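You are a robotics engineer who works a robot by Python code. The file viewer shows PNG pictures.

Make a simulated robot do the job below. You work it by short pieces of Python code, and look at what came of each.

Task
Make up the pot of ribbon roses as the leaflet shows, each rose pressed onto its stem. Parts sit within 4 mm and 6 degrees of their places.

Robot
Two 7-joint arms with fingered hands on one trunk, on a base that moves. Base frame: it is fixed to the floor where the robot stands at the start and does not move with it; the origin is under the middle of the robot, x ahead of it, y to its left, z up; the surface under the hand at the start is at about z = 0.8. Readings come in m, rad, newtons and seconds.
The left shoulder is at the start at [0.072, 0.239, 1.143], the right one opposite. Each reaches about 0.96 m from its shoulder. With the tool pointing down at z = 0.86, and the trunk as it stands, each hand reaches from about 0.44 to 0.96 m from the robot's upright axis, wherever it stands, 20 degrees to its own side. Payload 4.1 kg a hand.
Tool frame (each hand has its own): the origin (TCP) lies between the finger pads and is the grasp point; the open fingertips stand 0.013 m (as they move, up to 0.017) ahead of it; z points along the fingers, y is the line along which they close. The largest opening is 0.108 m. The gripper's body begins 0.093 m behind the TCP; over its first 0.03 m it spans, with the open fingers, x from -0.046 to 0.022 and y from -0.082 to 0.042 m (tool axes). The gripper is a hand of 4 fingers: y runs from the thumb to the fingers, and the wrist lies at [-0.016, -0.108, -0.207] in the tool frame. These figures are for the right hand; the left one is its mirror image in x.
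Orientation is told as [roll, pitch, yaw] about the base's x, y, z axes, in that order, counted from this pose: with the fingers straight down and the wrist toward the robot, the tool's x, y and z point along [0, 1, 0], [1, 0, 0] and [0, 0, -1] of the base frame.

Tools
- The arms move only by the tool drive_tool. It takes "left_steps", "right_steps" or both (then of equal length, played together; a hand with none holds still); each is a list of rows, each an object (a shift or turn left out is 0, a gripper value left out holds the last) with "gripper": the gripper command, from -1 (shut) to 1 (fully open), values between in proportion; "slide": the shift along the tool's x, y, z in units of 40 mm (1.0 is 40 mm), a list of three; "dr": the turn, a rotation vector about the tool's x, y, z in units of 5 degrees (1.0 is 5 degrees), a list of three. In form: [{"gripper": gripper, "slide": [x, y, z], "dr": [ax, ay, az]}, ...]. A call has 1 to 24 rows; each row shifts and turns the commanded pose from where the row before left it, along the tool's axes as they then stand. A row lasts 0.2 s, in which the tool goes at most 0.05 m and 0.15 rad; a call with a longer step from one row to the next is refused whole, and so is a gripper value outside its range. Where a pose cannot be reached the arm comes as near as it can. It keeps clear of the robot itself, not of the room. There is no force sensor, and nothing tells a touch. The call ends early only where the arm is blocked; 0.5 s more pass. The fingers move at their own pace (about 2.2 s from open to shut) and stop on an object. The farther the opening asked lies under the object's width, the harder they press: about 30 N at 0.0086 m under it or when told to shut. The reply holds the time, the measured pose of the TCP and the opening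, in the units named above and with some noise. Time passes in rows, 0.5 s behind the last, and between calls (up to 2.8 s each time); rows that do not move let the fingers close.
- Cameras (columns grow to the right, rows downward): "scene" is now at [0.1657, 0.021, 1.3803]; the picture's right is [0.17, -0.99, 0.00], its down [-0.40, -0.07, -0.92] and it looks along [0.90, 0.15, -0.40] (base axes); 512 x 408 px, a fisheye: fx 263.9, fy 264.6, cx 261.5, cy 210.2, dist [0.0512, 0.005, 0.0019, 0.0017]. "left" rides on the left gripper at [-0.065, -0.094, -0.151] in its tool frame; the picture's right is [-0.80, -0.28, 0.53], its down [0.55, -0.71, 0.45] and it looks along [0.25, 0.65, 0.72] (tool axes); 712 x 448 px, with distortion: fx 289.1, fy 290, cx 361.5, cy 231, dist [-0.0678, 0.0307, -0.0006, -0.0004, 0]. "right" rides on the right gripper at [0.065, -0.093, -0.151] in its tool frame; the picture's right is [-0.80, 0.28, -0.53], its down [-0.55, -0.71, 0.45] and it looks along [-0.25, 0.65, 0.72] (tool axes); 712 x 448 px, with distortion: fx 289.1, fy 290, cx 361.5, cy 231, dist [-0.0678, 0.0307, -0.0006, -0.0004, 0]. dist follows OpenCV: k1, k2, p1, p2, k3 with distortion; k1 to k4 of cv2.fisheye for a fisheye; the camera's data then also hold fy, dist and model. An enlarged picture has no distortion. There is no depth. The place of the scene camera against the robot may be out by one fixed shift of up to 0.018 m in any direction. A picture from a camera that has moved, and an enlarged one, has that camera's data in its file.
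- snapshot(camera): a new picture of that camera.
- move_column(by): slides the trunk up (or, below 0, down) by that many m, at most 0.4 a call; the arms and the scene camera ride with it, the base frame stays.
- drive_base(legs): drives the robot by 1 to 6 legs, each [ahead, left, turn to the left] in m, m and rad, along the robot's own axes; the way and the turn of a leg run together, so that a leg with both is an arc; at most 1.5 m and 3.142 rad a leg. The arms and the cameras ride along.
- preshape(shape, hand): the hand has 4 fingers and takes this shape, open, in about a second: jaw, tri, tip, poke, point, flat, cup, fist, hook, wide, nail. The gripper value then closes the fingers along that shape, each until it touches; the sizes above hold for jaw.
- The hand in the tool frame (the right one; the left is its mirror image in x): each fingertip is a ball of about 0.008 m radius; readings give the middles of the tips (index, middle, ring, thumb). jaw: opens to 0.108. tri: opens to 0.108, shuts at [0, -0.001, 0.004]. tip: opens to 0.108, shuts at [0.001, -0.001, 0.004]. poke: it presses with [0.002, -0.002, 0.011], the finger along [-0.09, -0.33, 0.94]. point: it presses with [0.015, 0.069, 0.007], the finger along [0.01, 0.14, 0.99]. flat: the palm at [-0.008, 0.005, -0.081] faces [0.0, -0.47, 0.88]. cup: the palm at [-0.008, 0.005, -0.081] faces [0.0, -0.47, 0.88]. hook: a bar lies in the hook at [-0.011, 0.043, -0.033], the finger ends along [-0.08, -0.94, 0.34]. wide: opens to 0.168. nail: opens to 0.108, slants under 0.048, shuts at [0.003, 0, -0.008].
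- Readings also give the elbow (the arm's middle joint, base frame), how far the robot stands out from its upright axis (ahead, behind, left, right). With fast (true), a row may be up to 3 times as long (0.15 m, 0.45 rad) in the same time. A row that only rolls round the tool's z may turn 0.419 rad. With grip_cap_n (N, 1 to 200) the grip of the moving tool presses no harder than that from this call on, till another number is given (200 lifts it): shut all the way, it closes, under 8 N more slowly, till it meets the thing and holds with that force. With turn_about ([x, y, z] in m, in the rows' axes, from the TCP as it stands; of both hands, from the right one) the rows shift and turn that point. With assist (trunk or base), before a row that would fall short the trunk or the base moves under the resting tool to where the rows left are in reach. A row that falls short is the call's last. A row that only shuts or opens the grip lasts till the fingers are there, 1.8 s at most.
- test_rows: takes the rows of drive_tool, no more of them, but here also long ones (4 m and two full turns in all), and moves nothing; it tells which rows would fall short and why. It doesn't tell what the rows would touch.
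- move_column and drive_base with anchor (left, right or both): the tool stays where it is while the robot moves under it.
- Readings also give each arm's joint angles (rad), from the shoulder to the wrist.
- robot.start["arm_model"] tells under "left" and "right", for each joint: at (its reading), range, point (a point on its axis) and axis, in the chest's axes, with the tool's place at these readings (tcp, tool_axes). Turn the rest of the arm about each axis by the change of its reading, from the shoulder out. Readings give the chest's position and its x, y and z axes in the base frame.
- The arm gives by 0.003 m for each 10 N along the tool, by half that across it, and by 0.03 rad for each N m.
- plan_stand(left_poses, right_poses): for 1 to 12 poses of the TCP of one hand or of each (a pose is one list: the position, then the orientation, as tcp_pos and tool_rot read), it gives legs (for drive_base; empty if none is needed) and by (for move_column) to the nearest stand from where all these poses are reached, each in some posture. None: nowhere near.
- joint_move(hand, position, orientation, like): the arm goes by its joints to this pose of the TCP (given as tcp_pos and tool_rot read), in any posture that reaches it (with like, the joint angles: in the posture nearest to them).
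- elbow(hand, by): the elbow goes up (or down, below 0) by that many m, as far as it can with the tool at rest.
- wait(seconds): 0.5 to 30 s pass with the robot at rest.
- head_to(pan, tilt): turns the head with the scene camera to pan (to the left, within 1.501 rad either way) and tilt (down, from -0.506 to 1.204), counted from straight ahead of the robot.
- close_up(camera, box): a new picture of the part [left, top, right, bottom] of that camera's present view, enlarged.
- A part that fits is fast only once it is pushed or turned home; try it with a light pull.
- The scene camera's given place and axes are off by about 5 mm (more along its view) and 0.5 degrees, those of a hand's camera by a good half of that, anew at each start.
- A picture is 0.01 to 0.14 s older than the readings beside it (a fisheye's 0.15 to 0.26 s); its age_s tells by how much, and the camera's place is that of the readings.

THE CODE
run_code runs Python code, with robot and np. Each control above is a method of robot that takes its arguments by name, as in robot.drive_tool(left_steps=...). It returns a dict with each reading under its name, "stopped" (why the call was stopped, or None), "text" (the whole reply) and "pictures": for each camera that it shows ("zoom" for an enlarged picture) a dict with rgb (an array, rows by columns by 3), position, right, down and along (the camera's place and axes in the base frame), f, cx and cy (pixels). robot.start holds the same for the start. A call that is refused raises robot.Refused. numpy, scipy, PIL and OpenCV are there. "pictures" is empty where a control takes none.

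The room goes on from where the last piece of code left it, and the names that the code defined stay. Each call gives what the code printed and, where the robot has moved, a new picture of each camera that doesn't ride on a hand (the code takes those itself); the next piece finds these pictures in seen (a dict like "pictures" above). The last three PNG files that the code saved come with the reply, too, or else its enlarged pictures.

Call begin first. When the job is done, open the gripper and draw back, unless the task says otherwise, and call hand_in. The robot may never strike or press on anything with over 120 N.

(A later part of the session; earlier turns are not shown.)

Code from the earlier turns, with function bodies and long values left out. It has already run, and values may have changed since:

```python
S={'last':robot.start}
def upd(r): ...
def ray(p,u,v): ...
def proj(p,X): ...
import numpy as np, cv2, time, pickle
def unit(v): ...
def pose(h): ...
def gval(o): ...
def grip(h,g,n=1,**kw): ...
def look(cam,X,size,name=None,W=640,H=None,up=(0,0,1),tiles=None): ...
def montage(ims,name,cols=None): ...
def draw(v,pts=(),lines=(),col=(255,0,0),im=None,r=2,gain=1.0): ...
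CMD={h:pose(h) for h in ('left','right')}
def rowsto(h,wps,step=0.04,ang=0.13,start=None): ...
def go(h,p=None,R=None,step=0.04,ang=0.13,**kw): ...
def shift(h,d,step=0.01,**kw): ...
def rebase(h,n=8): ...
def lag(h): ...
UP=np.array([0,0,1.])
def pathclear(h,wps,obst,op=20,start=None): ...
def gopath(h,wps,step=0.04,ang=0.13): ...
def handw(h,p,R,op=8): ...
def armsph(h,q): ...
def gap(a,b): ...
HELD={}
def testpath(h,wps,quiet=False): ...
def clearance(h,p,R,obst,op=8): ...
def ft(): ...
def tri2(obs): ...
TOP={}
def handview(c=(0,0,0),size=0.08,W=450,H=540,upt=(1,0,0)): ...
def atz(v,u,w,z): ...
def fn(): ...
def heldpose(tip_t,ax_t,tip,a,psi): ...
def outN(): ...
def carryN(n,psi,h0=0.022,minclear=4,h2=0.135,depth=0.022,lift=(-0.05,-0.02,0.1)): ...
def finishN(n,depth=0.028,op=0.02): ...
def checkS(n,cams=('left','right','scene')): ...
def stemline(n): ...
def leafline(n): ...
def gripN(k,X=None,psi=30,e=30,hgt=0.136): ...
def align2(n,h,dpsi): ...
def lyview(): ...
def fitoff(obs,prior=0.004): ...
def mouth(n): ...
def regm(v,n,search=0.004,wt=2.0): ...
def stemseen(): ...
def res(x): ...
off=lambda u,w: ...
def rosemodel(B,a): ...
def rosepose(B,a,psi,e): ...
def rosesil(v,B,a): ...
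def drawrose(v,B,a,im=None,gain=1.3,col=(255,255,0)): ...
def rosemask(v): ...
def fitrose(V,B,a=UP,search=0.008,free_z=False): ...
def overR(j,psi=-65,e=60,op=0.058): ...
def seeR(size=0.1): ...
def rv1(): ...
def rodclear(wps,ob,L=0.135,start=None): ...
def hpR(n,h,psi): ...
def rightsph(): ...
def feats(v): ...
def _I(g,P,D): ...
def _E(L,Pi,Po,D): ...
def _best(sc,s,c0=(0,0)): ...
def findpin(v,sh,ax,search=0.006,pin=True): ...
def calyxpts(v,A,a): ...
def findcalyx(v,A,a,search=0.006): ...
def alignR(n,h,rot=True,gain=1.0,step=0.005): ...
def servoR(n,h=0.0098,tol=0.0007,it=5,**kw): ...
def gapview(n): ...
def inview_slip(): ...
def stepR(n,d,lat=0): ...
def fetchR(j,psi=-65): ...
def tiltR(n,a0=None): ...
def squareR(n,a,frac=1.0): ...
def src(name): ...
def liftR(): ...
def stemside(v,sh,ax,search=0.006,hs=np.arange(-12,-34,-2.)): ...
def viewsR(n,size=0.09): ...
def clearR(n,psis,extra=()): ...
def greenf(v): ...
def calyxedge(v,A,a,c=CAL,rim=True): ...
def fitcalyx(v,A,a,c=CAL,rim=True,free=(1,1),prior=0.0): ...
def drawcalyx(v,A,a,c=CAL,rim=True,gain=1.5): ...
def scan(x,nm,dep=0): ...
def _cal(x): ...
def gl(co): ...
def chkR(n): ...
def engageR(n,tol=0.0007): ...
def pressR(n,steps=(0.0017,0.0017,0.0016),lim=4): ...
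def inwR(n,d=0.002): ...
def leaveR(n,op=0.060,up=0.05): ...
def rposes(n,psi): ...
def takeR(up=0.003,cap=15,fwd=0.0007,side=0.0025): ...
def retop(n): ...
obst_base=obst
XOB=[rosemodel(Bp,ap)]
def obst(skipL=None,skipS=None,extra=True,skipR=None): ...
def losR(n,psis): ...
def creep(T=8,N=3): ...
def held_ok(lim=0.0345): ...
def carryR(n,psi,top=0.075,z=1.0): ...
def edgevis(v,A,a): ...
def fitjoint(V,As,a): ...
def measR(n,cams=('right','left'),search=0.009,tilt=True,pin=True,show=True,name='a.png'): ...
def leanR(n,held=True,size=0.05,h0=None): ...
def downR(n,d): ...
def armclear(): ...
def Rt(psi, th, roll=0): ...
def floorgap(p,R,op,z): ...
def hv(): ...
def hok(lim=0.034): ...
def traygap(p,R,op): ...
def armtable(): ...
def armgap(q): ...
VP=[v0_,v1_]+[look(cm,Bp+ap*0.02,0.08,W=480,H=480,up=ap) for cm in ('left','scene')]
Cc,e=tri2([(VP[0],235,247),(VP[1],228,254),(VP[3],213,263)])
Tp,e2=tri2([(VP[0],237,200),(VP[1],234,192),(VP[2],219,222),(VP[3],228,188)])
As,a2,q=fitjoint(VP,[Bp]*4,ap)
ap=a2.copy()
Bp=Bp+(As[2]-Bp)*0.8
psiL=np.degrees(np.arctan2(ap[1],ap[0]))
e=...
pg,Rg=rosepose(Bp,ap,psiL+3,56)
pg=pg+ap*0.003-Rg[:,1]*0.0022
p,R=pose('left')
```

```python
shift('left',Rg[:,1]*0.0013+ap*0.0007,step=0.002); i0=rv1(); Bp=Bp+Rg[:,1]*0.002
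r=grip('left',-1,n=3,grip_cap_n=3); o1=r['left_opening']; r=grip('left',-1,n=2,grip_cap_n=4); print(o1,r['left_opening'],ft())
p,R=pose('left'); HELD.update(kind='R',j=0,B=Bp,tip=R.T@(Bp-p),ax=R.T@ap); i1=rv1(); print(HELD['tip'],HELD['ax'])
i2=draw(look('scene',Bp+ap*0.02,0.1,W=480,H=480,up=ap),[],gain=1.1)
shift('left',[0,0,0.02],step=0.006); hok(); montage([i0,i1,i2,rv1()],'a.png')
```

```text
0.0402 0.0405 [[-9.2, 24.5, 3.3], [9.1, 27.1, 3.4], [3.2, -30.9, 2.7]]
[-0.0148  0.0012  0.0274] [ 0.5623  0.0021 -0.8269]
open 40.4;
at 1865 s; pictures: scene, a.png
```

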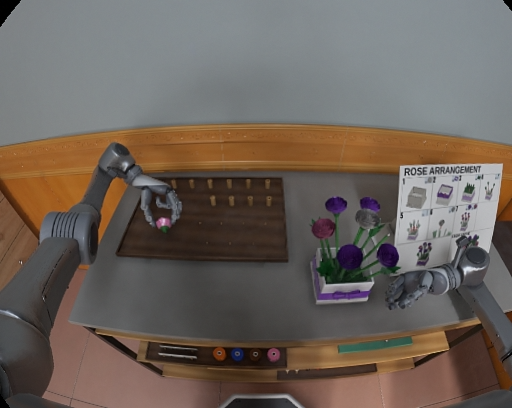

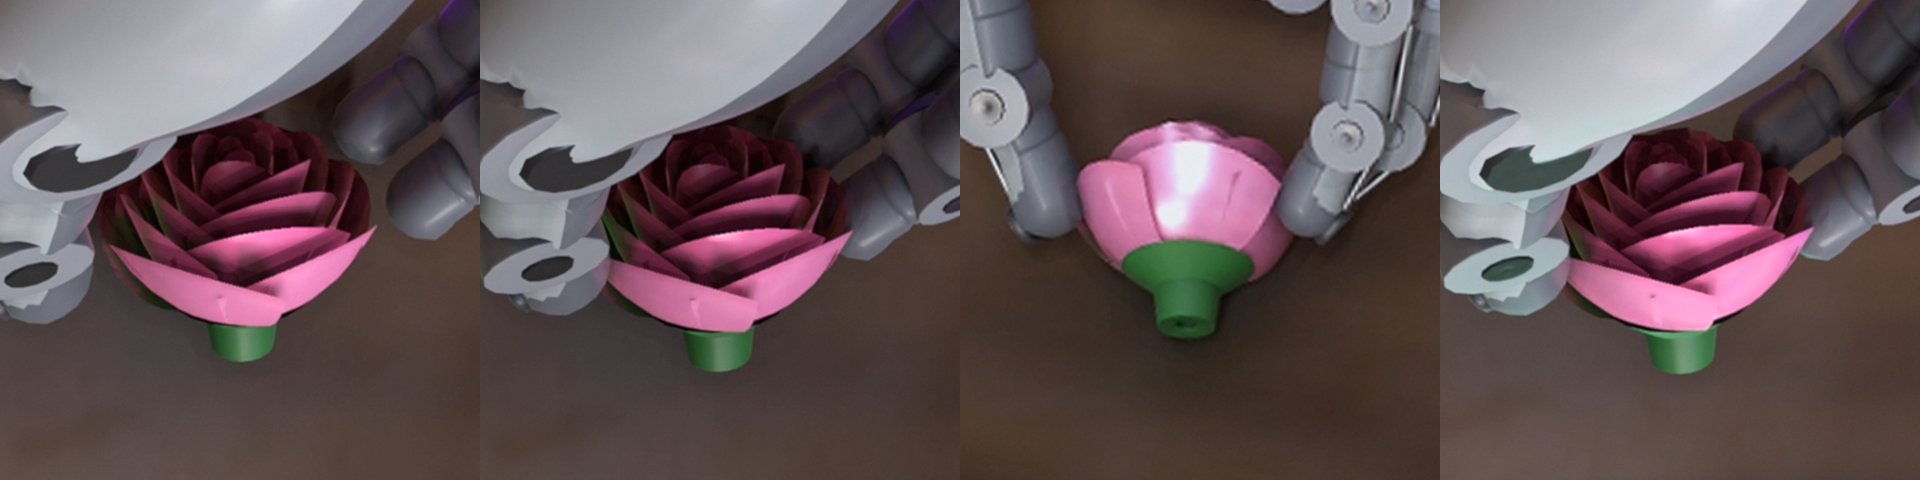

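```python
def inhand():
    v,p,R=handview(HELD['tip0']+HELD['ax0']*0.016,0.07,W=420,H=420,upt=HELD['ax0']); cu,q,d,th,s=findcalyx(v,p+R@HELD['tip0'],R@HELD['ax0'],0.006); print('in hand',d.round(1),'%.2f'%q,'open %.1f'%(S['last']['left_opening']*1e3),np.round(S['last']['left_joint angles'],2)); return draw(v,[],gain=1.3)
HELD.update(tip0=HELD['tip'].copy(),ax0=HELD['ax'].copy()); ims=[inhand()]
for B,psi in (([0.85,0.18,0.85],0),([0.85,-0.03,0.85],0)):
    g=heldpose(HELD['tip'],HELD['ax'],np.array(B),UP,psi); print(pathclear('left',[g],obst(),42),rodclear([g],obst()))
    gopath('left',[g],step=0.018,ang=0.08); hok(0.037); ims.append(inhand()); print(armgap(S['last']['left_joint angles']),round(gap(armsph('left',np.array(S['last']['left_joint angles'])),obst())*1e3))
montage(ims,'a.png')
```

```text
in hand [-2.  2.] 0.81 open 40.4 [ 0.95  0.49  0.13  0.38 -2.17  1.91  1.9 ]
[22] [124]
open 40.2; in hand [-1.8  2.5] 0.79 open 40.2 [ 0.34  0.5   0.02  1.71 -2.04  1.37  1.62]
(83, array([0.457, 0.374, 0.911, 0.065])) 268
[50] [108]
open 39.7; in hand [-1.8  2.8] 0.75 open 39.7 [ 0.5   0.23 -0.27  1.75 -2.4   1.32  1.94]
(42, array([0.513, 0.261, 0.899, 0.065])) 143
at 1873 s; pictures: scene, a.png
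```

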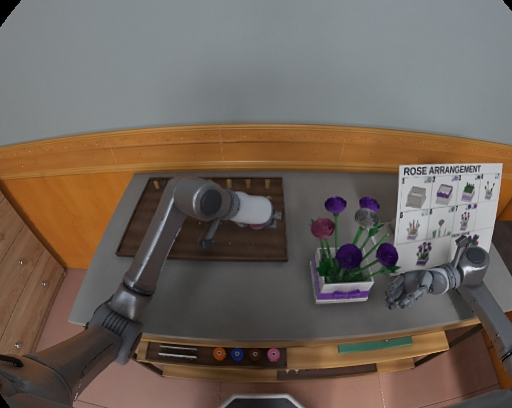

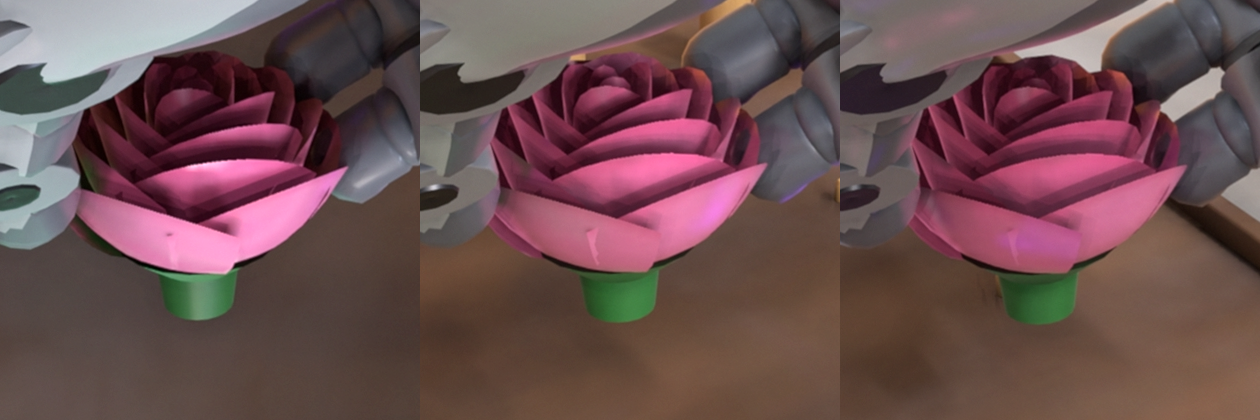

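```python
r=upd(robot.elbow(hand='left',by=0.06)); print(armgap(r['left_joint angles']),r['left_opening'])
p,R=pose('left'); obs=[]; V=[]; As=[]
A=p+R@HELD['tip']; a=R@HELD['ax']
for cm in ('left','scene'):
    v=look(cm,A+a*0.01,0.07,W=480,H=480); V.append(v)
v=V[0]; cu,q,d,th,s=findcalyx(v,A,a,0.006); o,r_=ray(v,*cu); X=o+r_*((p+R@np.array([0,0.0,0])-o)@R[:,1])/(r_@R[:,1]); print(X,R.T@(X-p))
As,a2,q=fitjoint([v],[X],a); print(a2,q,R.T@a2)
montage([drawcalyx(v,As[0],a2),draw(V[1],[X],gain=1.3)],'a.png')
```

```text
(91, array([0.555, 0.333, 0.956, 0.065])) 0.0401
[ 0.8474 -0.0311  0.846 ] [-0.0183  0.      0.0309]
[ 0.1557 -0.0622  0.9858] [np.float32(0.9548006)] [ 0.6819  0.0641 -0.7286]
at 1874 s; pictures: scene, a.png
```

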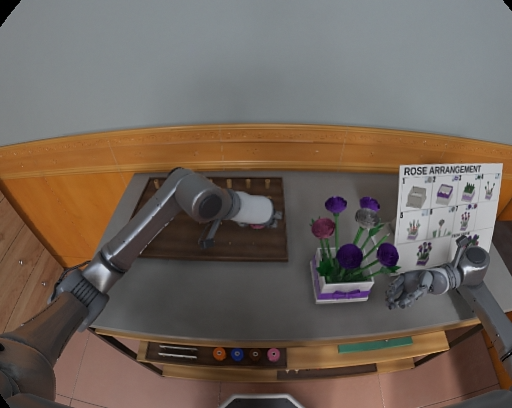

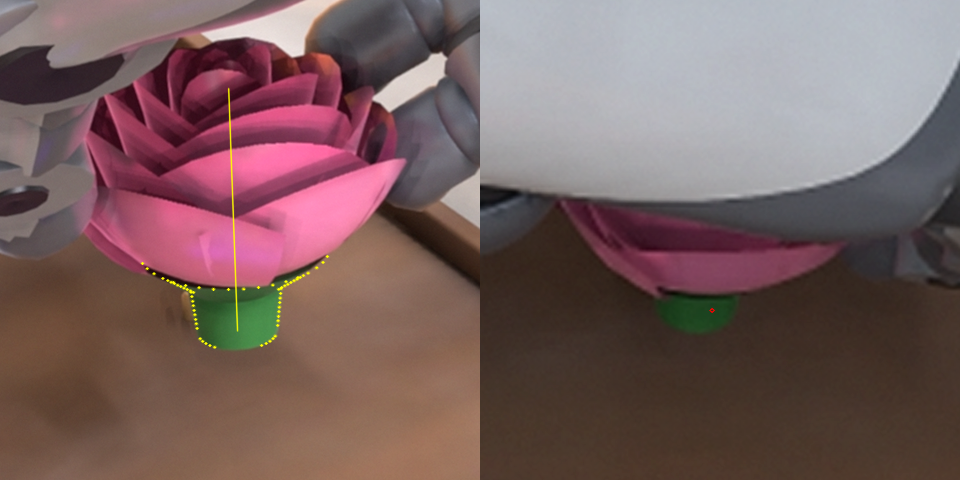

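```python
X,e=tri2([(V[0],*proj(V[0],As[0])[0]),(V[1],217,307)]); print(X,e,R.T@(X-p))
HELD.update(tip=R.T@(X-p),ax=R.T@a2)
Bs=np.array([0.855,-0.04,0.8085])
g=heldpose(HELD['tip'],HELD['ax'],Bs+UP*0.008,UP,0); print(traygap(g[0]-UP*0.012,g[1],50))
gopath('left',[g],step=0.008,ang=0.05); rebase('left',1); ims=[inhand()]
for i in range(3):
    shift('left',[0,0,-0.0035 if i<2 else -0.002],step=0.003); ims.append(inhand()); print(lag('left'))
montage(ims,'a.png')
```

```text
[ 0.845  -0.0291  0.8483] [0.8, 0.8] [-0.0189 -0.0019  0.0276]
(np.float64(14.2), [-9.0, 33.0, 4.0])
in hand [-1.2  3. ] 0.68 open 40.1 [ 0.51  0.43 -0.56  1.77 -2.46  0.92  2.19]
in hand [-1.   3.1] 0.70 open 40.1 [ 0.51  0.43 -0.56  1.76 -2.46  0.91  2.18]
[ 0.7  0.4 -1.5]
in hand [-1.   3.1] 0.74 open 40.1 [ 0.51  0.44 -0.58  1.76 -2.46  0.89  2.19]
[ 1.5  0.7 -0.1]
in hand [-1.3  2.9] 0.61 open 40.1 [ 0.51  0.44 -0.58  1.75 -2.46  0.89  2.19]
[ 1.3 -0.6 -0.3]
at 1877 s; pictures: scene, a.png
```

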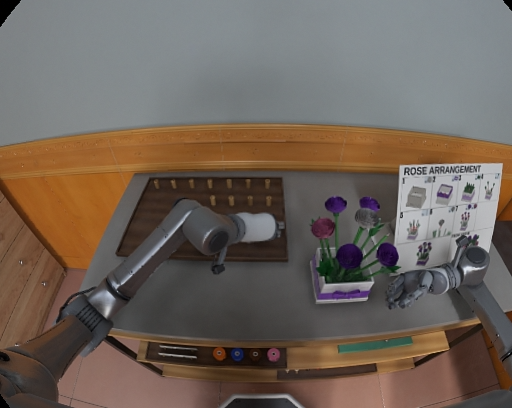

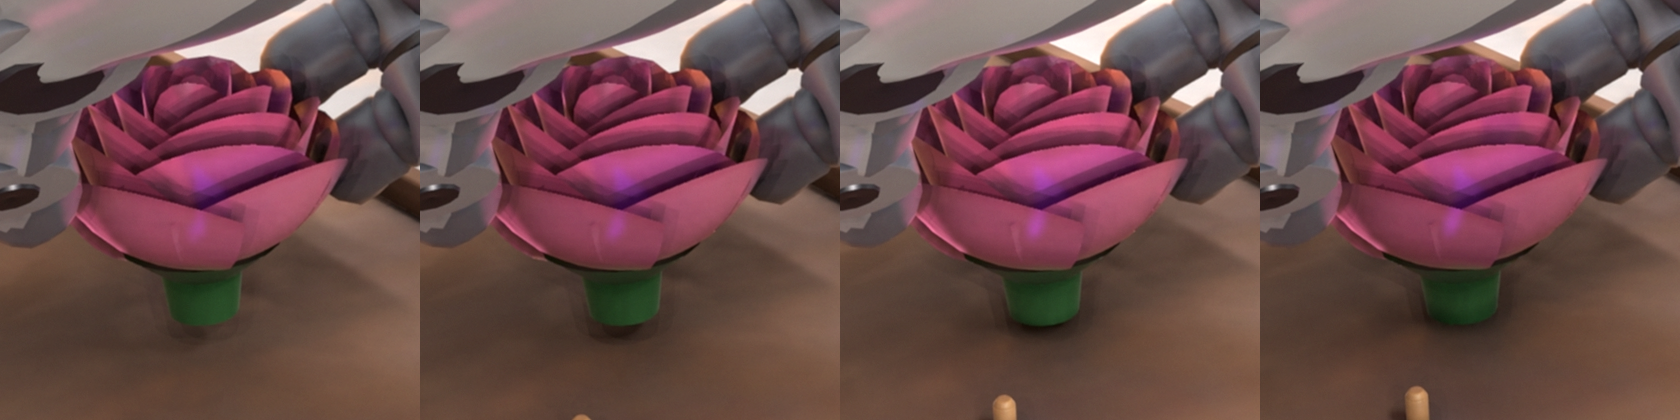

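```python
def lean1(A=None,a=None):
    p,R=pose('left'); A=p+R@HELD['tip'] if A is None else A; a=R@HELD['ax'] if a is None else a
    v=look('left',A+UP*0.012,0.06,W=480,H=480); cu,q,d,th,s=findcalyx(v,A,a,0.006); o,r_=ray(v,*cu); X=o+r_*((A-o)@v['along'])/(r_@v['along'])
    As,a2,q=fitjoint([v],[X],a); As,a2,q=fitjoint([v],As,a2); X=atz(v,*proj(v,As[0])[0],0.8085); print('axis',a2.round(3),'tilt %.1f'%np.degrees(np.arccos(a2[2])),q,'on floor at',X,'tool',R.T@(X-p))
    return X,a2,drawcalyx(v,As[0],a2)
X,a2,im=lean1(); montage([im,draw(look('scene',X+UP*0.01,0.08,W=480,H=480),[X],gain=1.3)],'a.png')
```

```text
axis [-0.075  0.064  0.995] tilt 5.7 [np.float32(0.73806405)] on floor at [ 0.8553 -0.044   0.8085] tool [-0.0171 -0.      0.0269]
at 1877 s; pictures: a.png
```

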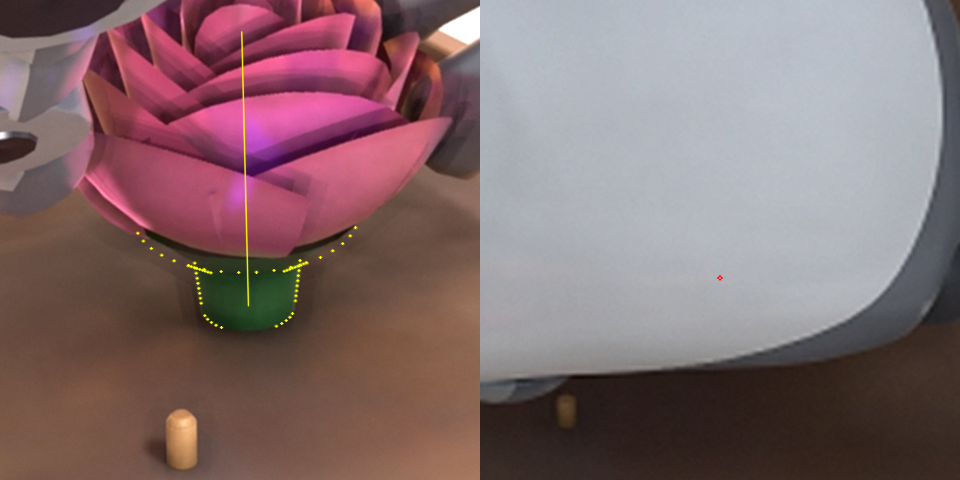

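```python
grip('left',gval(0.048),n=3); print(S['last']['left_opening'],ft()); X,a2,im=lean1(X,UP); v=look('left',X+UP*0.02,0.08,W=480,H=480); montage([im,drawrose(v,X,UP)],'a.png')
```

```text
0.0477 [[-10.1, 30.8, 6.1], [8.7, 31.6, 3.9], [3.6, -32.1, 3.0]]
axis [-0.08   0.06   0.995] tilt 5.7 [np.float32(0.7458809)] on floor at [ 0.8554 -0.044   0.8085] tool [-0.0169  0.0001  0.0269]
at 1879 s; pictures: scene, a.png
```

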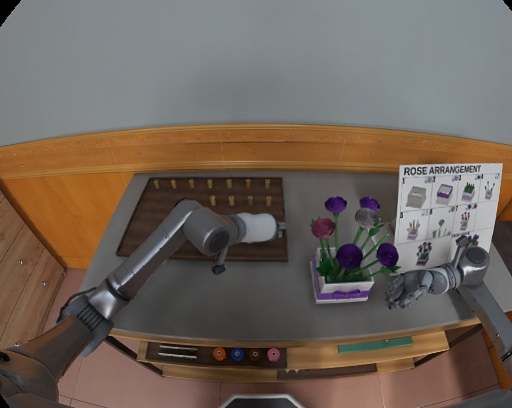

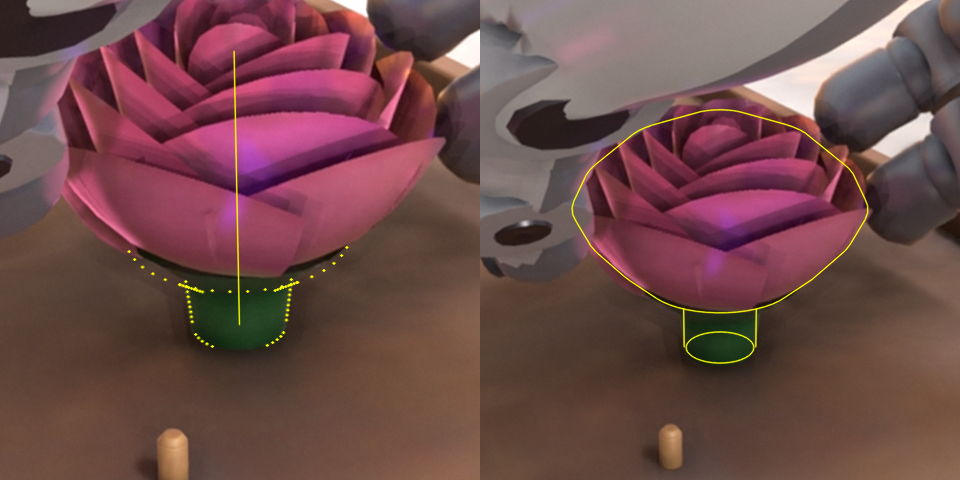

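```python
grip('left',gval(0.060),n=2); Bs=X.copy()
pg,Rg=rosepose(Bs,UP,0,57); pg=pg+unit(np.r_[Rg[:2,2],0])*0.002-Rg[:,1]*0.0015+UP*0.0008
print(gap(handw('left',pg,Rg,60),rosemodel(Bs,UP))*1e3,(pg-CMD['left'][0])*1e3)
gopath('left',[(pg,Rg)],step=0.003,ang=0.05); X,a2,im=lean1(Bs,UP); p,R=pose('left')
def rel(X,a):
    p,R=pose('left'); T=np.array([p+R@np.array(x)/1000 for x in ft()]); c=(T[0]+T[1])/4+T[2]/2-X; fw=unit(R[:,2]-(R[:,2]@a)*a); print('tips: height',((T-X)@a*1e3).round(1),'forward %.1f, toward fingers %.1f'%(c@fw*1e3,c@R[:,1]*1e3))
rel(X,UP); montage([rv1(),im],'a.png')
```

```text
5.366416155934467 [ 7.5105 -1.5101 -2.3647]
axis [-0.028 -0.04   0.999] tilt 2.8 [np.float32(0.7164034)] on floor at [ 0.8529 -0.0417  0.8085] tool [-0.0194 -0.001   0.0217]
tips: height [18.9 30.4 29. ] forward 8.2, toward fingers 0.6
at 1881 s; pictures: scene, a.png
```

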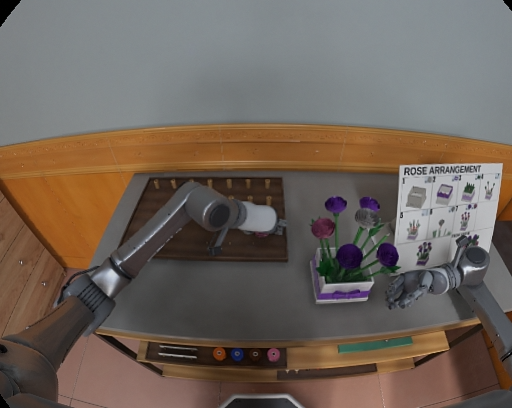

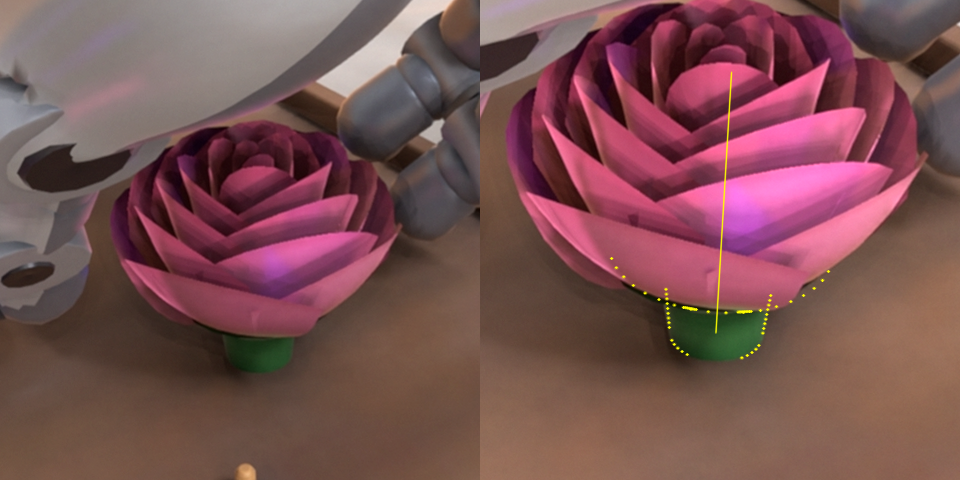

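```python
obs=[]; ims=[]
for dp,psi in (([0,0,0.035],0),([-0.005,0,0.05],-35),([-0.005,0,0.05],-60),([0,0,0.035],-30)):
    pg,Rg=rosepose(Bs,UP,psi,57); gopath('left',[(pg+dp,Rg)],step=0.012,ang=0.1)
    v=look('left',Bs+UP*0.012,0.07,W=420,H=420); cu,q,d,th,s=findcalyx(v,Bs,UP,0.007); Xi=atz(v,*cu,0.8085); print(psi,Xi,'%.2f'%q); obs.append((v,*cu)); ims.append(drawrose(v,Xi,UP))
v=look('scene',Bs+UP*0.012,0.07,W=420,H=420); cu,q,d,th,s=findcalyx(v,Bs,UP,0.007); print(atz(v,*cu,0.8085),q)
X,e=tri2(obs); print(X,e); rebase('left',3); montage(ims,'a.png'); montage([drawrose(v,X,UP)],'b.png')
```

```text
0 [ 0.8552 -0.0408  0.8085] 0.82
-35 [ 0.8529 -0.0411  0.8085] 0.85
-60 [ 0.8543 -0.0415  0.8085] 0.92
-30 [ 0.853  -0.0421  0.8085] 0.84
<string>:29: RuntimeWarning: Mean of empty slice.
numpy/_core/_methods.py:136: RuntimeWarning: invalid value encountered in divide
  ret = um.true_divide(
[ 0.8651 -0.0368  0.8085] nan
[ 0.8533 -0.0404  0.8097] [0.8, 0.8, 1.0, 1.0]
at 1887 s; pictures: scene, a.png, b.png
```

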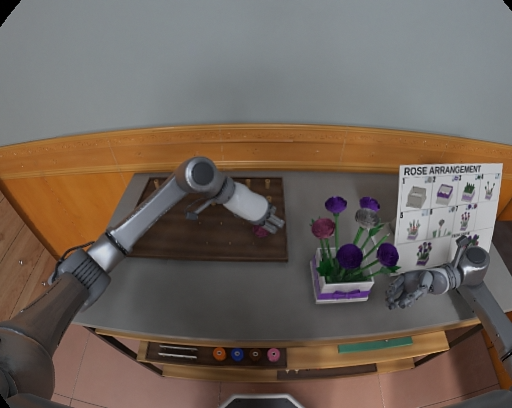

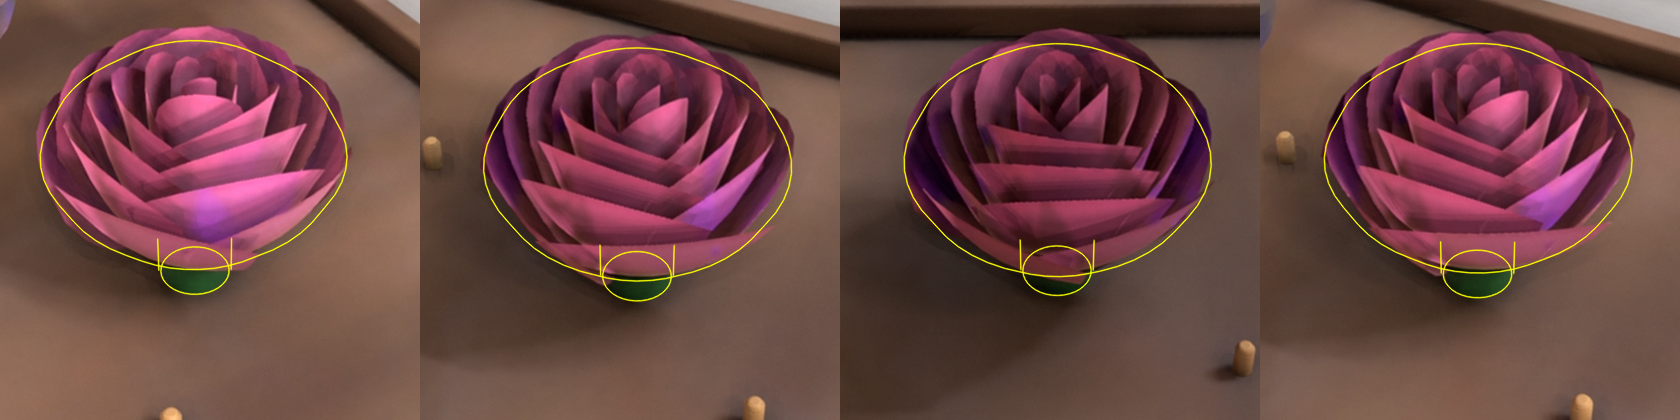

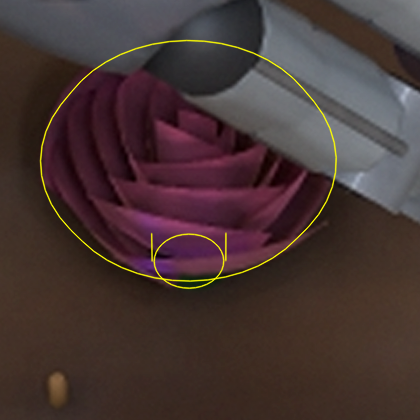

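```python
Bs=np.array([0.8537,-0.0411,0.809]); XOB[:]=[rosemodel(Bs,UP)]
pg,Rg=rosepose(Bs,UP,-10,58); pg=pg+unit(np.r_[Rg[:2,2],0])*0.002-Rg[:,1]*0.0015+UP*0.0015
HELD.update(tip=Rg.T@(Bs-pg),ax=Rg.T@UP); sh,ax=TOP['R']
gopath('left',[(pg+UP*0.05,Rg)],step=0.015,ang=0.08)
def route():
    return [heldpose(HELD['tip'],HELD['ax'],np.array([0.86,-0.11,1.06]),UP,0),heldpose(HELD['tip'],HELD['ax'],np.array([0.80,-0.25,1.085]),unit(UP+ax),10),hpR('R',0.085,15),hpR('R',0.03,15)]
ob=np.r_[obst_base(),rightsph()]; W_=route(); print(pathclear('left',W_,ob,60),rodclear(W_,ob),len(rowsto('left',W_,0.02,0.07)))
print(testpath('left',W_+[hpR('R',-0.006,15)]))
for w in W_[:3]:
    gopath('left',[w],step=0.02,ang=0.07); armclear()
print(testpath('left',[hpR('R',0.03,15),hpR('R',-0.006,15)]))
```

```text
[59, 64, 57, 21] [91, 61, 47, 20] 29
True
arm clear 205 [ 1.117  0.41  -0.531  1.651 -2.115  1.391  2.461] [0.5593, 0.4567, 1.0952]
arm clear 163 [ 1.414  0.091 -0.698  1.501 -2.389  1.607  2.838] [0.6211, 0.3094, 1.1675]
arm clear 157 [ 1.587 -0.22  -0.78   1.312 -2.517  1.789  3.012] [0.6118, 0.1767, 1.1968]
True
at 1895 s; pictures: scene
```

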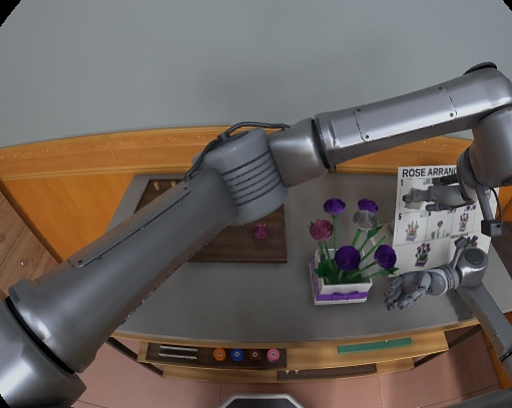

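```python
ob=np.r_[obst_base(),rightsph()]; ob=ob[np.linalg.norm(np.cross(ob[:,:3]-sh,ax),axis=1)>0.004]
for psi in (20,15,8):
  for e,dy in ((58,0),(48,0),(48,0.12),(48,-0.08),(66,0)):
    at=unit(np.array([np.cos(np.radians(e)),dy,-np.sin(np.radians(e))])); tp=np.array([-0.002,0,0.003])-at*0.027
    w=[heldpose(tp,at,sh+ax*h,ax,psi) for h in (0.03,-0.006)]; g0=heldpose(tp,at,sh,ax,psi)
    print(psi,e,dy,round(gap(handw('left',*w[1],38),ob)*1e3),round(gap(handw('left',*g0,58),ob)*1e3),round(clearance('left',*g0,ob,58)*1e3),testpath('left',w,quiet=True),end=' | ')
  print()
```

```text
20 58 0 19 14 14 True | 20 48 0 14 15 15 True | 20 48 0.12 7 8 8 False | 20 48 -0.08 19 13 13 True | 20 66 0 18 13 13 True | 
15 58 0 17 11 11 True | 15 48 0 16 12 12 True | 15 48 0.12 9 10 10 False | 15 48 -0.08 18 11 11 True | 15 66 0 16 10 10 True | 
8 58 0 14 8 8 True | 8 48 0 15 9 9 True | 8 48 0.12 11 11 11 True | 8 48 -0.08 15 9 9 True | 8 66 0 14 8 8 True |
at 1895 s; pictures: scene
```

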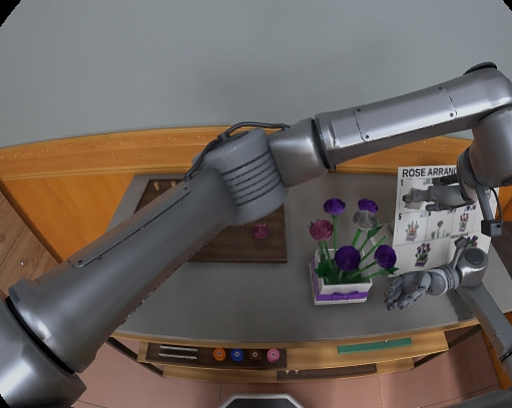

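```python
gopath('left',[W_[1],W_[0],(pg+UP*0.04,Rg)],step=0.025,ang=0.09); rebase('left',2); print(armgap(S['last']['left_joint angles']))
v=look('left',Bs+UP*0.012,0.07,W=420,H=420); cu,q,d,th,s=findcalyx(v,Bs,UP,0.007); print(atz(v,*cu,0.809),q)
go('left',pg+UP*0.012,Rg,step=0.008); rebase('left',3); go('left',pg,Rg,step=0.005); rel(Bs,UP); print(armgap(S['last']['left_joint angles']))
montage([rv1(),drawrose(look('left',Bs+UP*0.02,0.08,W=480,H=480),Bs,UP)],'a.png')
```

```text
(131, array([0.585, 0.345, 0.996, 0.065]))
[ 0.8521 -0.0395  0.809 ] 0.844423234462738
tips: height [19.4 30.6 29.3] forward 3.4, toward fingers -0.4
(114, array([0.574, 0.34 , 0.979, 0.065]))
at 1902 s; pictures: scene, a.png
```

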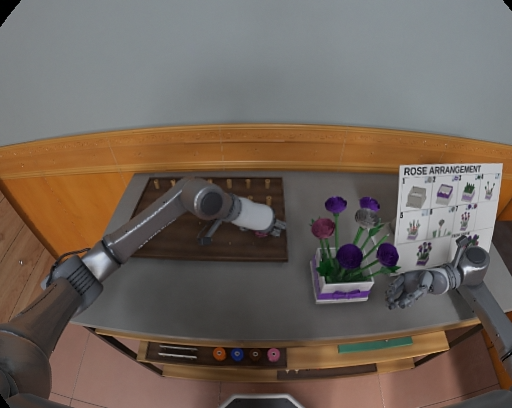

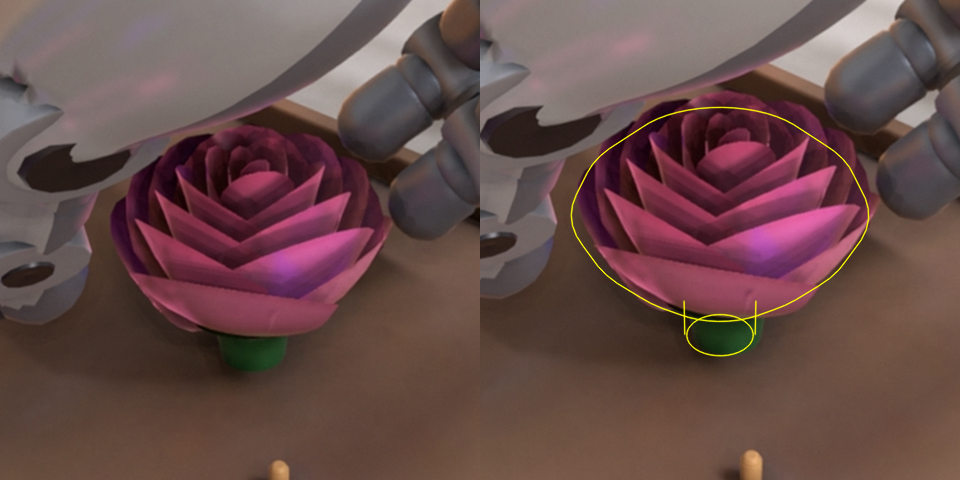

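```python
shift('left',-unit(np.r_[Rg[:2,2],0])*0.0013,step=0.002); Bs=Bs+np.array([-0.001,-0.0007,0])
r=grip('left',-1,n=3,grip_cap_n=3); o1=r['left_opening']; r=grip('left',-1,n=2,grip_cap_n=6); print(o1,r['left_opening'],ft()); rel(Bs,UP); XOB.clear()
p,R=pose('left'); HELD.update(kind='R',j=0,tip=R.T@(Bs-p),ax=R.T@UP); HELD.update(tip0=HELD['tip'].copy(),ax0=HELD['ax'].copy()); ims=[inhand()]
shift('left',[0,0,0.02],step=0.006); ims.append(inhand())
for B,psi in (([0.85,0.07,0.835],-20),([0.855,-0.04,0.84],-5)):
    gopath('left',[heldpose(HELD['tip'],HELD['ax'],np.array(B),UP,psi)],step=0.02,ang=0.07); ims.append(inhand())
montage(ims,'a.png')
```

```text
0.0409 0.0402 [[-10.1, 27.6, 3.7], [8.9, 27.3, 3.6], [1.7, -29.0, 2.9]]
tips: height [23.4 33.6 30.5] forward 2.6, toward fingers -0.3
in hand [ 0.3 -0.2] 0.82 open 40.2 [ 0.71  0.53 -0.72  1.54 -1.98  0.94  1.93]
in hand [ 0.3 -0.2] 0.78 open 39.8 [ 0.74  0.54 -0.71  1.57 -1.98  0.98  1.96]
in hand [0.8 0. ] 0.77 open 39.5 [ 0.64  0.72 -0.62  1.53 -1.61  1.06  1.5 ]
in hand [0.4 0.5] 0.76 open 38.7 [ 0.75  0.55 -0.71  1.61 -2.06  0.98  2.11]
at 1910 s; pictures: scene, a.png
```

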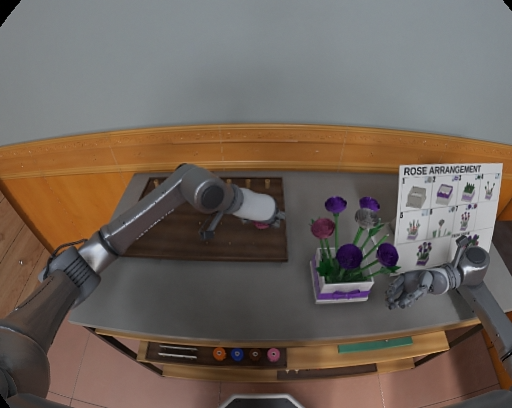

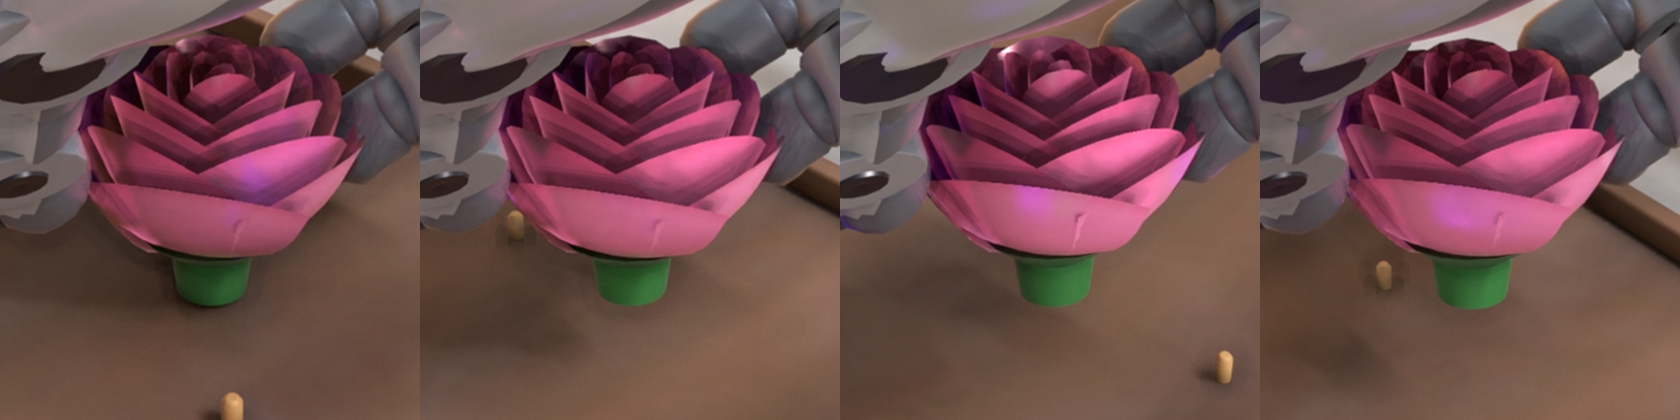

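```python
def inhandfit():
    p,R=pose('left'); v,p,R=handview(HELD['tip0']+HELD['ax0']*0.016,0.07,W=420,H=420,upt=HELD['ax0']); A=p+R@HELD['tip0']; a=R@HELD['ax']; cu,q,d,th,s=findcalyx(v,A,a,0.006); o,r_=ray(v,*cu); X=o+r_*((A-o)@R[:,1])/(r_@R[:,1])
    best=None
    for dl in (-0.1,0,0.1):
        As,a2,q=fitjoint([v],[X],unit(a+v['along']*dl))
        if best is None or q[0]>best[2][0]: best=(As,a2,q)
    As,a2,q=best; at=R.T@a2; print('e %.1f roll %.1f'%(np.degrees(np.arctan2(-at[2],at[0])),np.degrees(np.arcsin(at[1]))),'socket',d.round(1),'fit %.2f'%q[0],'open %.1f'%(S['last']['left_opening']*1e3))
    return R.T@(As[0]-p),at,drawcalyx(v,As[0],a2)
tp,at,im=inhandfit(); print(tp,at); montage([im],'a.png')
```

```text
e 50.5 roll 5.6 socket [0.4 0.5] fit 0.90 open 38.7
[-0.0187 -0.001   0.0262] [ 0.6332  0.097  -0.7679]
at 1910 s; pictures: a.png
```

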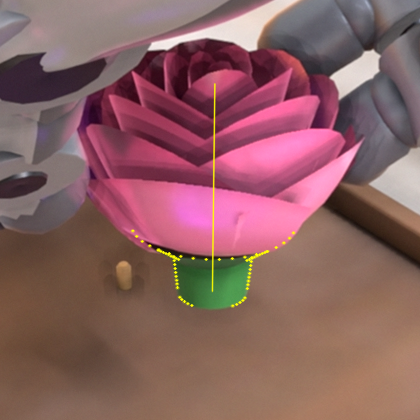

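```python
def standR(tp,at,B=np.array([0.855,-0.04,0.8085]),psi=-10):
    g=heldpose(tp,at,B+UP*0.006,UP,psi); gopath('left',[g],step=0.008,ang=0.05); rebase('left',1); HELD.update(tip=tp,ax=at)
    gopath('left',[heldpose(tp,at,B-UP*0.0015,UP,psi)],step=0.003); t2,a2,im=inhandfit(); p,R=pose('left'); tilt=np.degrees(np.arccos((R@a2)[2])); print('tilt %.1f'%tilt,lag('left'))
    if tilt>8: montage([im],'a.png'); raise RuntimeError('leans')
    grip('left',gval(0.048),n=3); v=look('left',B+UP*0.02,0.08,W=420,H=420); cu,q,d,th,s=findcalyx(v,p+R@t2,UP,0.005); X=atz(v,*cu,0.809); print(X,p+R@t2)
    return X,[im,drawrose(v,X,UP)]
X,ims=standR(tp,at); montage(ims,'a.png')
```

```text
e 44.6 roll 10.7 socket [-0.8  0.6] fit 0.74 open 38.0
tilt 7.4 [ 1.8 -1.5 -0.2]
[ 0.8509 -0.038   0.809 ] [ 0.86   -0.0421  0.8052]
at 1914 s; pictures: scene, a.png
```

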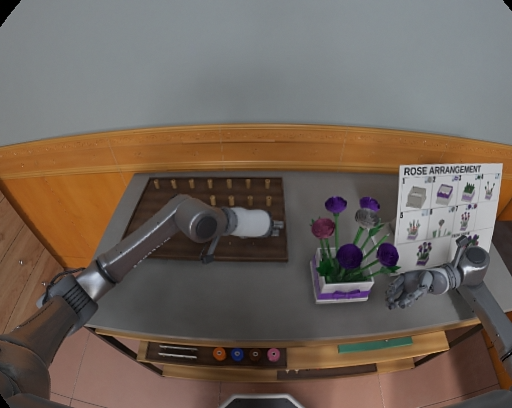

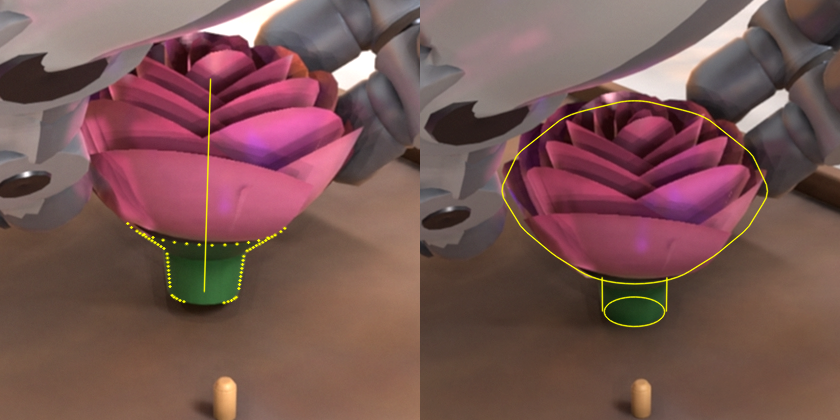

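```python
def locate(Bs,psis=(-10,-45),e=58):
    Xs=[]
    for psi in psis:
        pg,Rg=rosepose(Bs,UP,psi,e); gopath('left',[(pg+[-0.002,0,0.04],Rg)],step=0.012,ang=0.1)
        v=look('left',Bs+UP*0.012,0.07,W=420,H=420); cu,q,d,th,s=findcalyx(v,Bs,UP,0.007); Xs.append(atz(v,*cu,0.809)); print(psi,Xs[-1],'%.2f'%q)
    rebase('left',2); return np.mean(Xs,0)
def reachR(Bs,psi=-10,e=60,fwd=0.001,up=0.0015,side=0.0018):
    pg,Rg=rosepose(Bs,UP,psi,e); pg=pg+unit(np.r_[Rg[:2,2],0])*fwd-Rg[:,1]*side+UP*up
    gopath('left',[(pg+UP*0.035,Rg)],step=0.012,ang=0.1); go('left',pg+UP*0.012,Rg,step=0.008); rebase('left',2); go('left',pg,Rg,step=0.005); rel(Bs,UP); return rv1()
grip('left',gval(0.060),n=2); shift('left',[0,0,0.03],step=0.008)
Bs=locate(X,(-45,-10)); montage([reachR(Bs)],'a.png')
```

```text
-45 [ 0.8533 -0.0382  0.809 ] 0.88
-10 [ 0.852  -0.0387  0.809 ] 0.84
tips: height [21.9 31.1 29.9] forward 2.7, toward fingers -1.8
at 1923 s; pictures: scene, a.png
```

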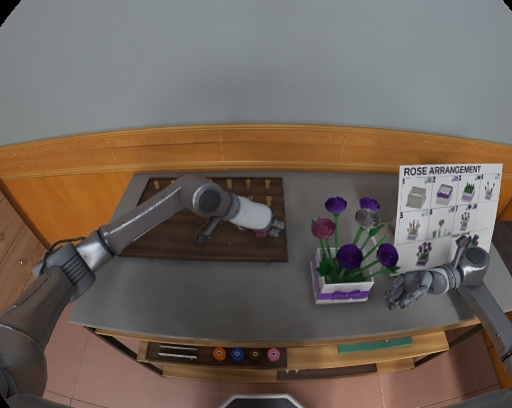

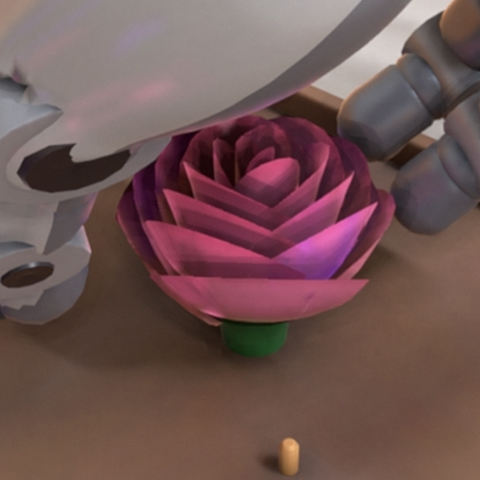

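```python
r=grip('left',gval(0.035),n=6,grip_cap_n=3); o1=r['left_opening']; r=grip('left',gval(0.035),n=3,grip_cap_n=200); print(o1,r['left_opening'],ft()); rel(Bs,UP)
p,R=pose('left'); HELD.update(kind='R',j=0,tip=R.T@(Bs-p),ax=R.T@UP); HELD.update(tip0=HELD['tip'].copy(),ax0=HELD['ax'].copy())
tp,at,im=inhandfit(); ims=[im]
shift('left',[0,0,0.02],step=0.006); tp,at,im=inhandfit(); ims.append(im)
for B,psi in (([0.85,0.07,0.835],-20),([0.855,-0.04,0.84],-5)):
    gopath('left',[heldpose(HELD['tip'],HELD['ax'],np.array(B),UP,psi)],step=0.02,ang=0.07); tp,at,im=inhandfit(); ims.append(im)
montage(ims,'a.png')
```

```text
0.0414 0.037 [[-10.1, 25.6, 4.1], [9.6, 27.6, 4.0], [2.0, -27.9, 2.6]]
tips: height [21.5 31.4 29.1] forward 1.8, toward fingers -2.2
e 63.3 roll -2.8 socket [ 1.  -0.4] fit 0.51 open 37.0
e 62.3 roll -2.9 socket [ 0.8 -0. ] fit 0.60 open 38.4
e 62.4 roll -2.9 socket [ 0.9 -0. ] fit 0.58 open 38.4
e 62.7 roll -3.8 socket [ 0.9 -0.2] fit 0.59 open 38.5
at 1930 s; pictures: scene, a.png
```

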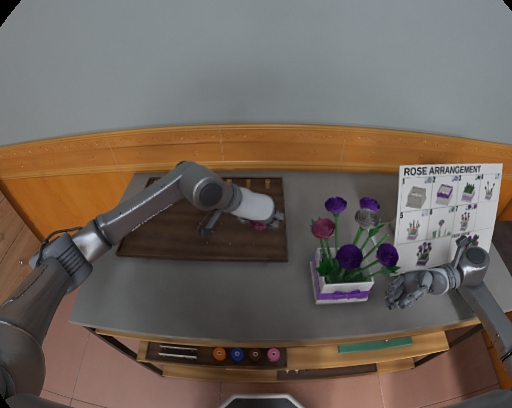

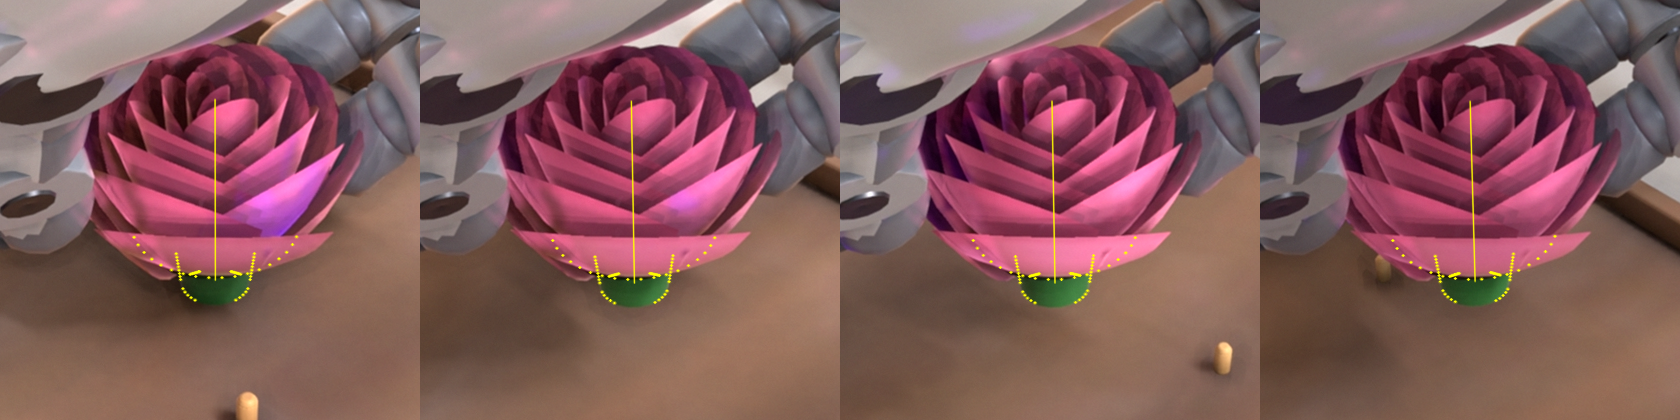

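```python
ims=[]
for B,psi in (([0.85,0.10,0.84],-30),([0.855,-0.04,0.85],-5)):
    gopath('left',[heldpose(HELD['tip'],HELD['ax'],np.array(B),UP,psi)],step=0.025,ang=0.09); tp,at,im=inhandfit()
ims.append(im); sh,ax=TOP['R']
e_=np.degrees(np.arctan2(-at[2],at[0]))
if abs(e_-62.5)<2.5 and S['last']['left_opening']>0.037:
    W_=route(); ob=np.r_[obst(),rightsph()]; print(pathclear('left',W_,ob,42),rodclear(W_,ob),testpath('left',W_+[hpR('R',-0.006,15)]))
    for w in W_[:3]:
        gopath('left',[w],step=0.02,ang=0.07); tp,at,im=inhandfit(); ims.append(im); hok(0.0365); armclear()
montage(ims,'a.png')
```

```text
e 62.7 roll -3.9 socket [ 1.2 -0.1] fit 0.54 open 38.1
e 63.4 roll -4.2 socket [ 1.  -0.1] fit 0.56 open 38.1
[58, 67, 58, 27] [91, 61, 47, 20] True
e 62.8 roll -5.8 socket [ 1.5 -0.4] fit 0.51 open 38.9
open 38.9; arm clear 207 [ 1.227  0.525 -0.716  1.625 -1.965  1.257  2.539] [0.5623, 0.4825, 1.1457]
e 62.8 roll -5.4 socket [ 1.5 -0.4] fit 0.49 open 38.9
open 38.9; arm clear 163 [ 1.545  0.18  -0.869  1.449 -2.189  1.477  2.944] [0.6258, 0.3308, 1.2188]
e 62.6 roll -4.7 socket [ 1.7 -0.1] fit 0.51 open 38.4
open 38.4; arm clear 159 [ 1.59  -0.22  -0.782  1.295 -2.491  1.784  3.016] [0.6113, 0.1772, 1.2005]
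at 1941 s; pictures: scene, a.png
```

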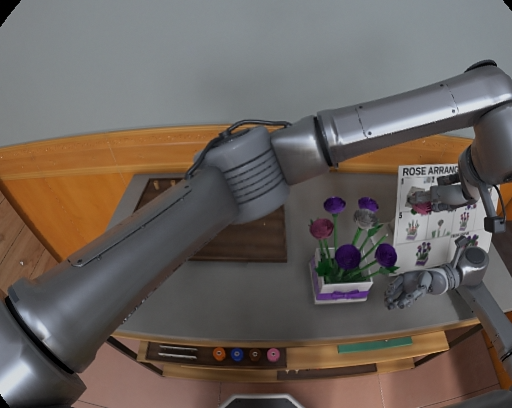

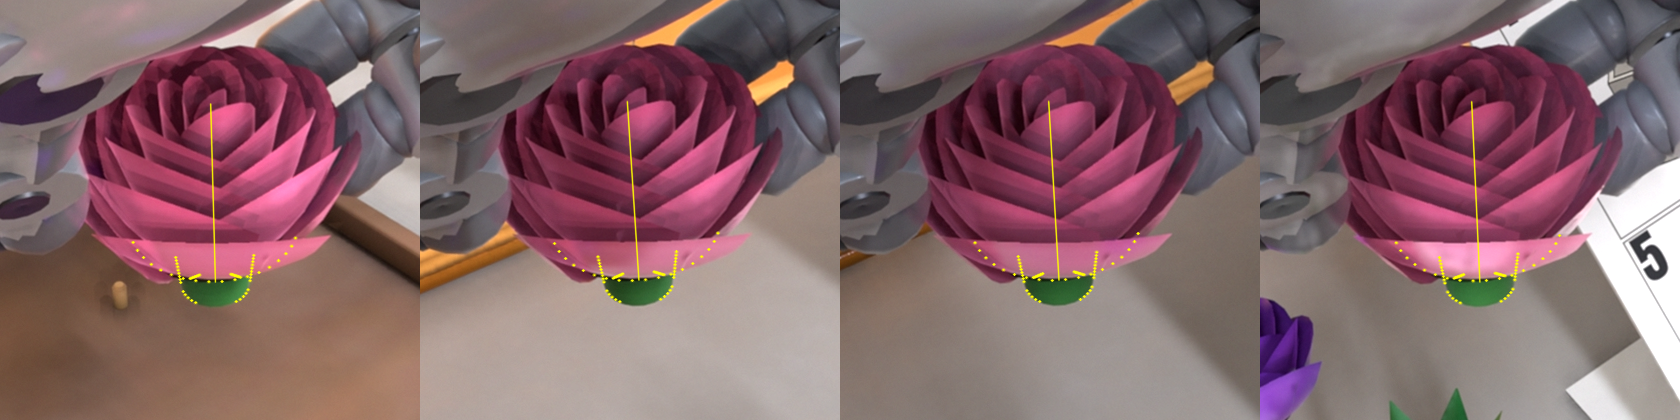

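```python
HELD.update(tip=tp,ax=unit(HELD['ax0']*0.3+at*0.7)); rebase('left',1)
gopath('left',[hpR('R',0.04,16)],step=0.015,ang=0.05); rebase('left',2); gopath('left',[hpR('R',0.021,16)],step=0.01); hok(0.0365); V=measR('R'); chkR('R')
```

```text
open 38.5;    right pin 3.19 [-1.4  1.7] socket 0.73 [2.  3.1] | left pin 2.61 [-1.2 -0.8] socket 0.62 [1.8 0.5] | fit [0.48 0.37] lean [1.9, 0.3]
socket above shoulder 18.9, sideways [ 1.9 -1.  -0.3] |2.20| tilt 2.0, miss [0.1, 0.1]
clear [20, 16, 9] True tip [-15.9   4.4  26.6] [ 0.44 -0.08 -0.89]
at 1943 s; pictures: scene, a.png
```

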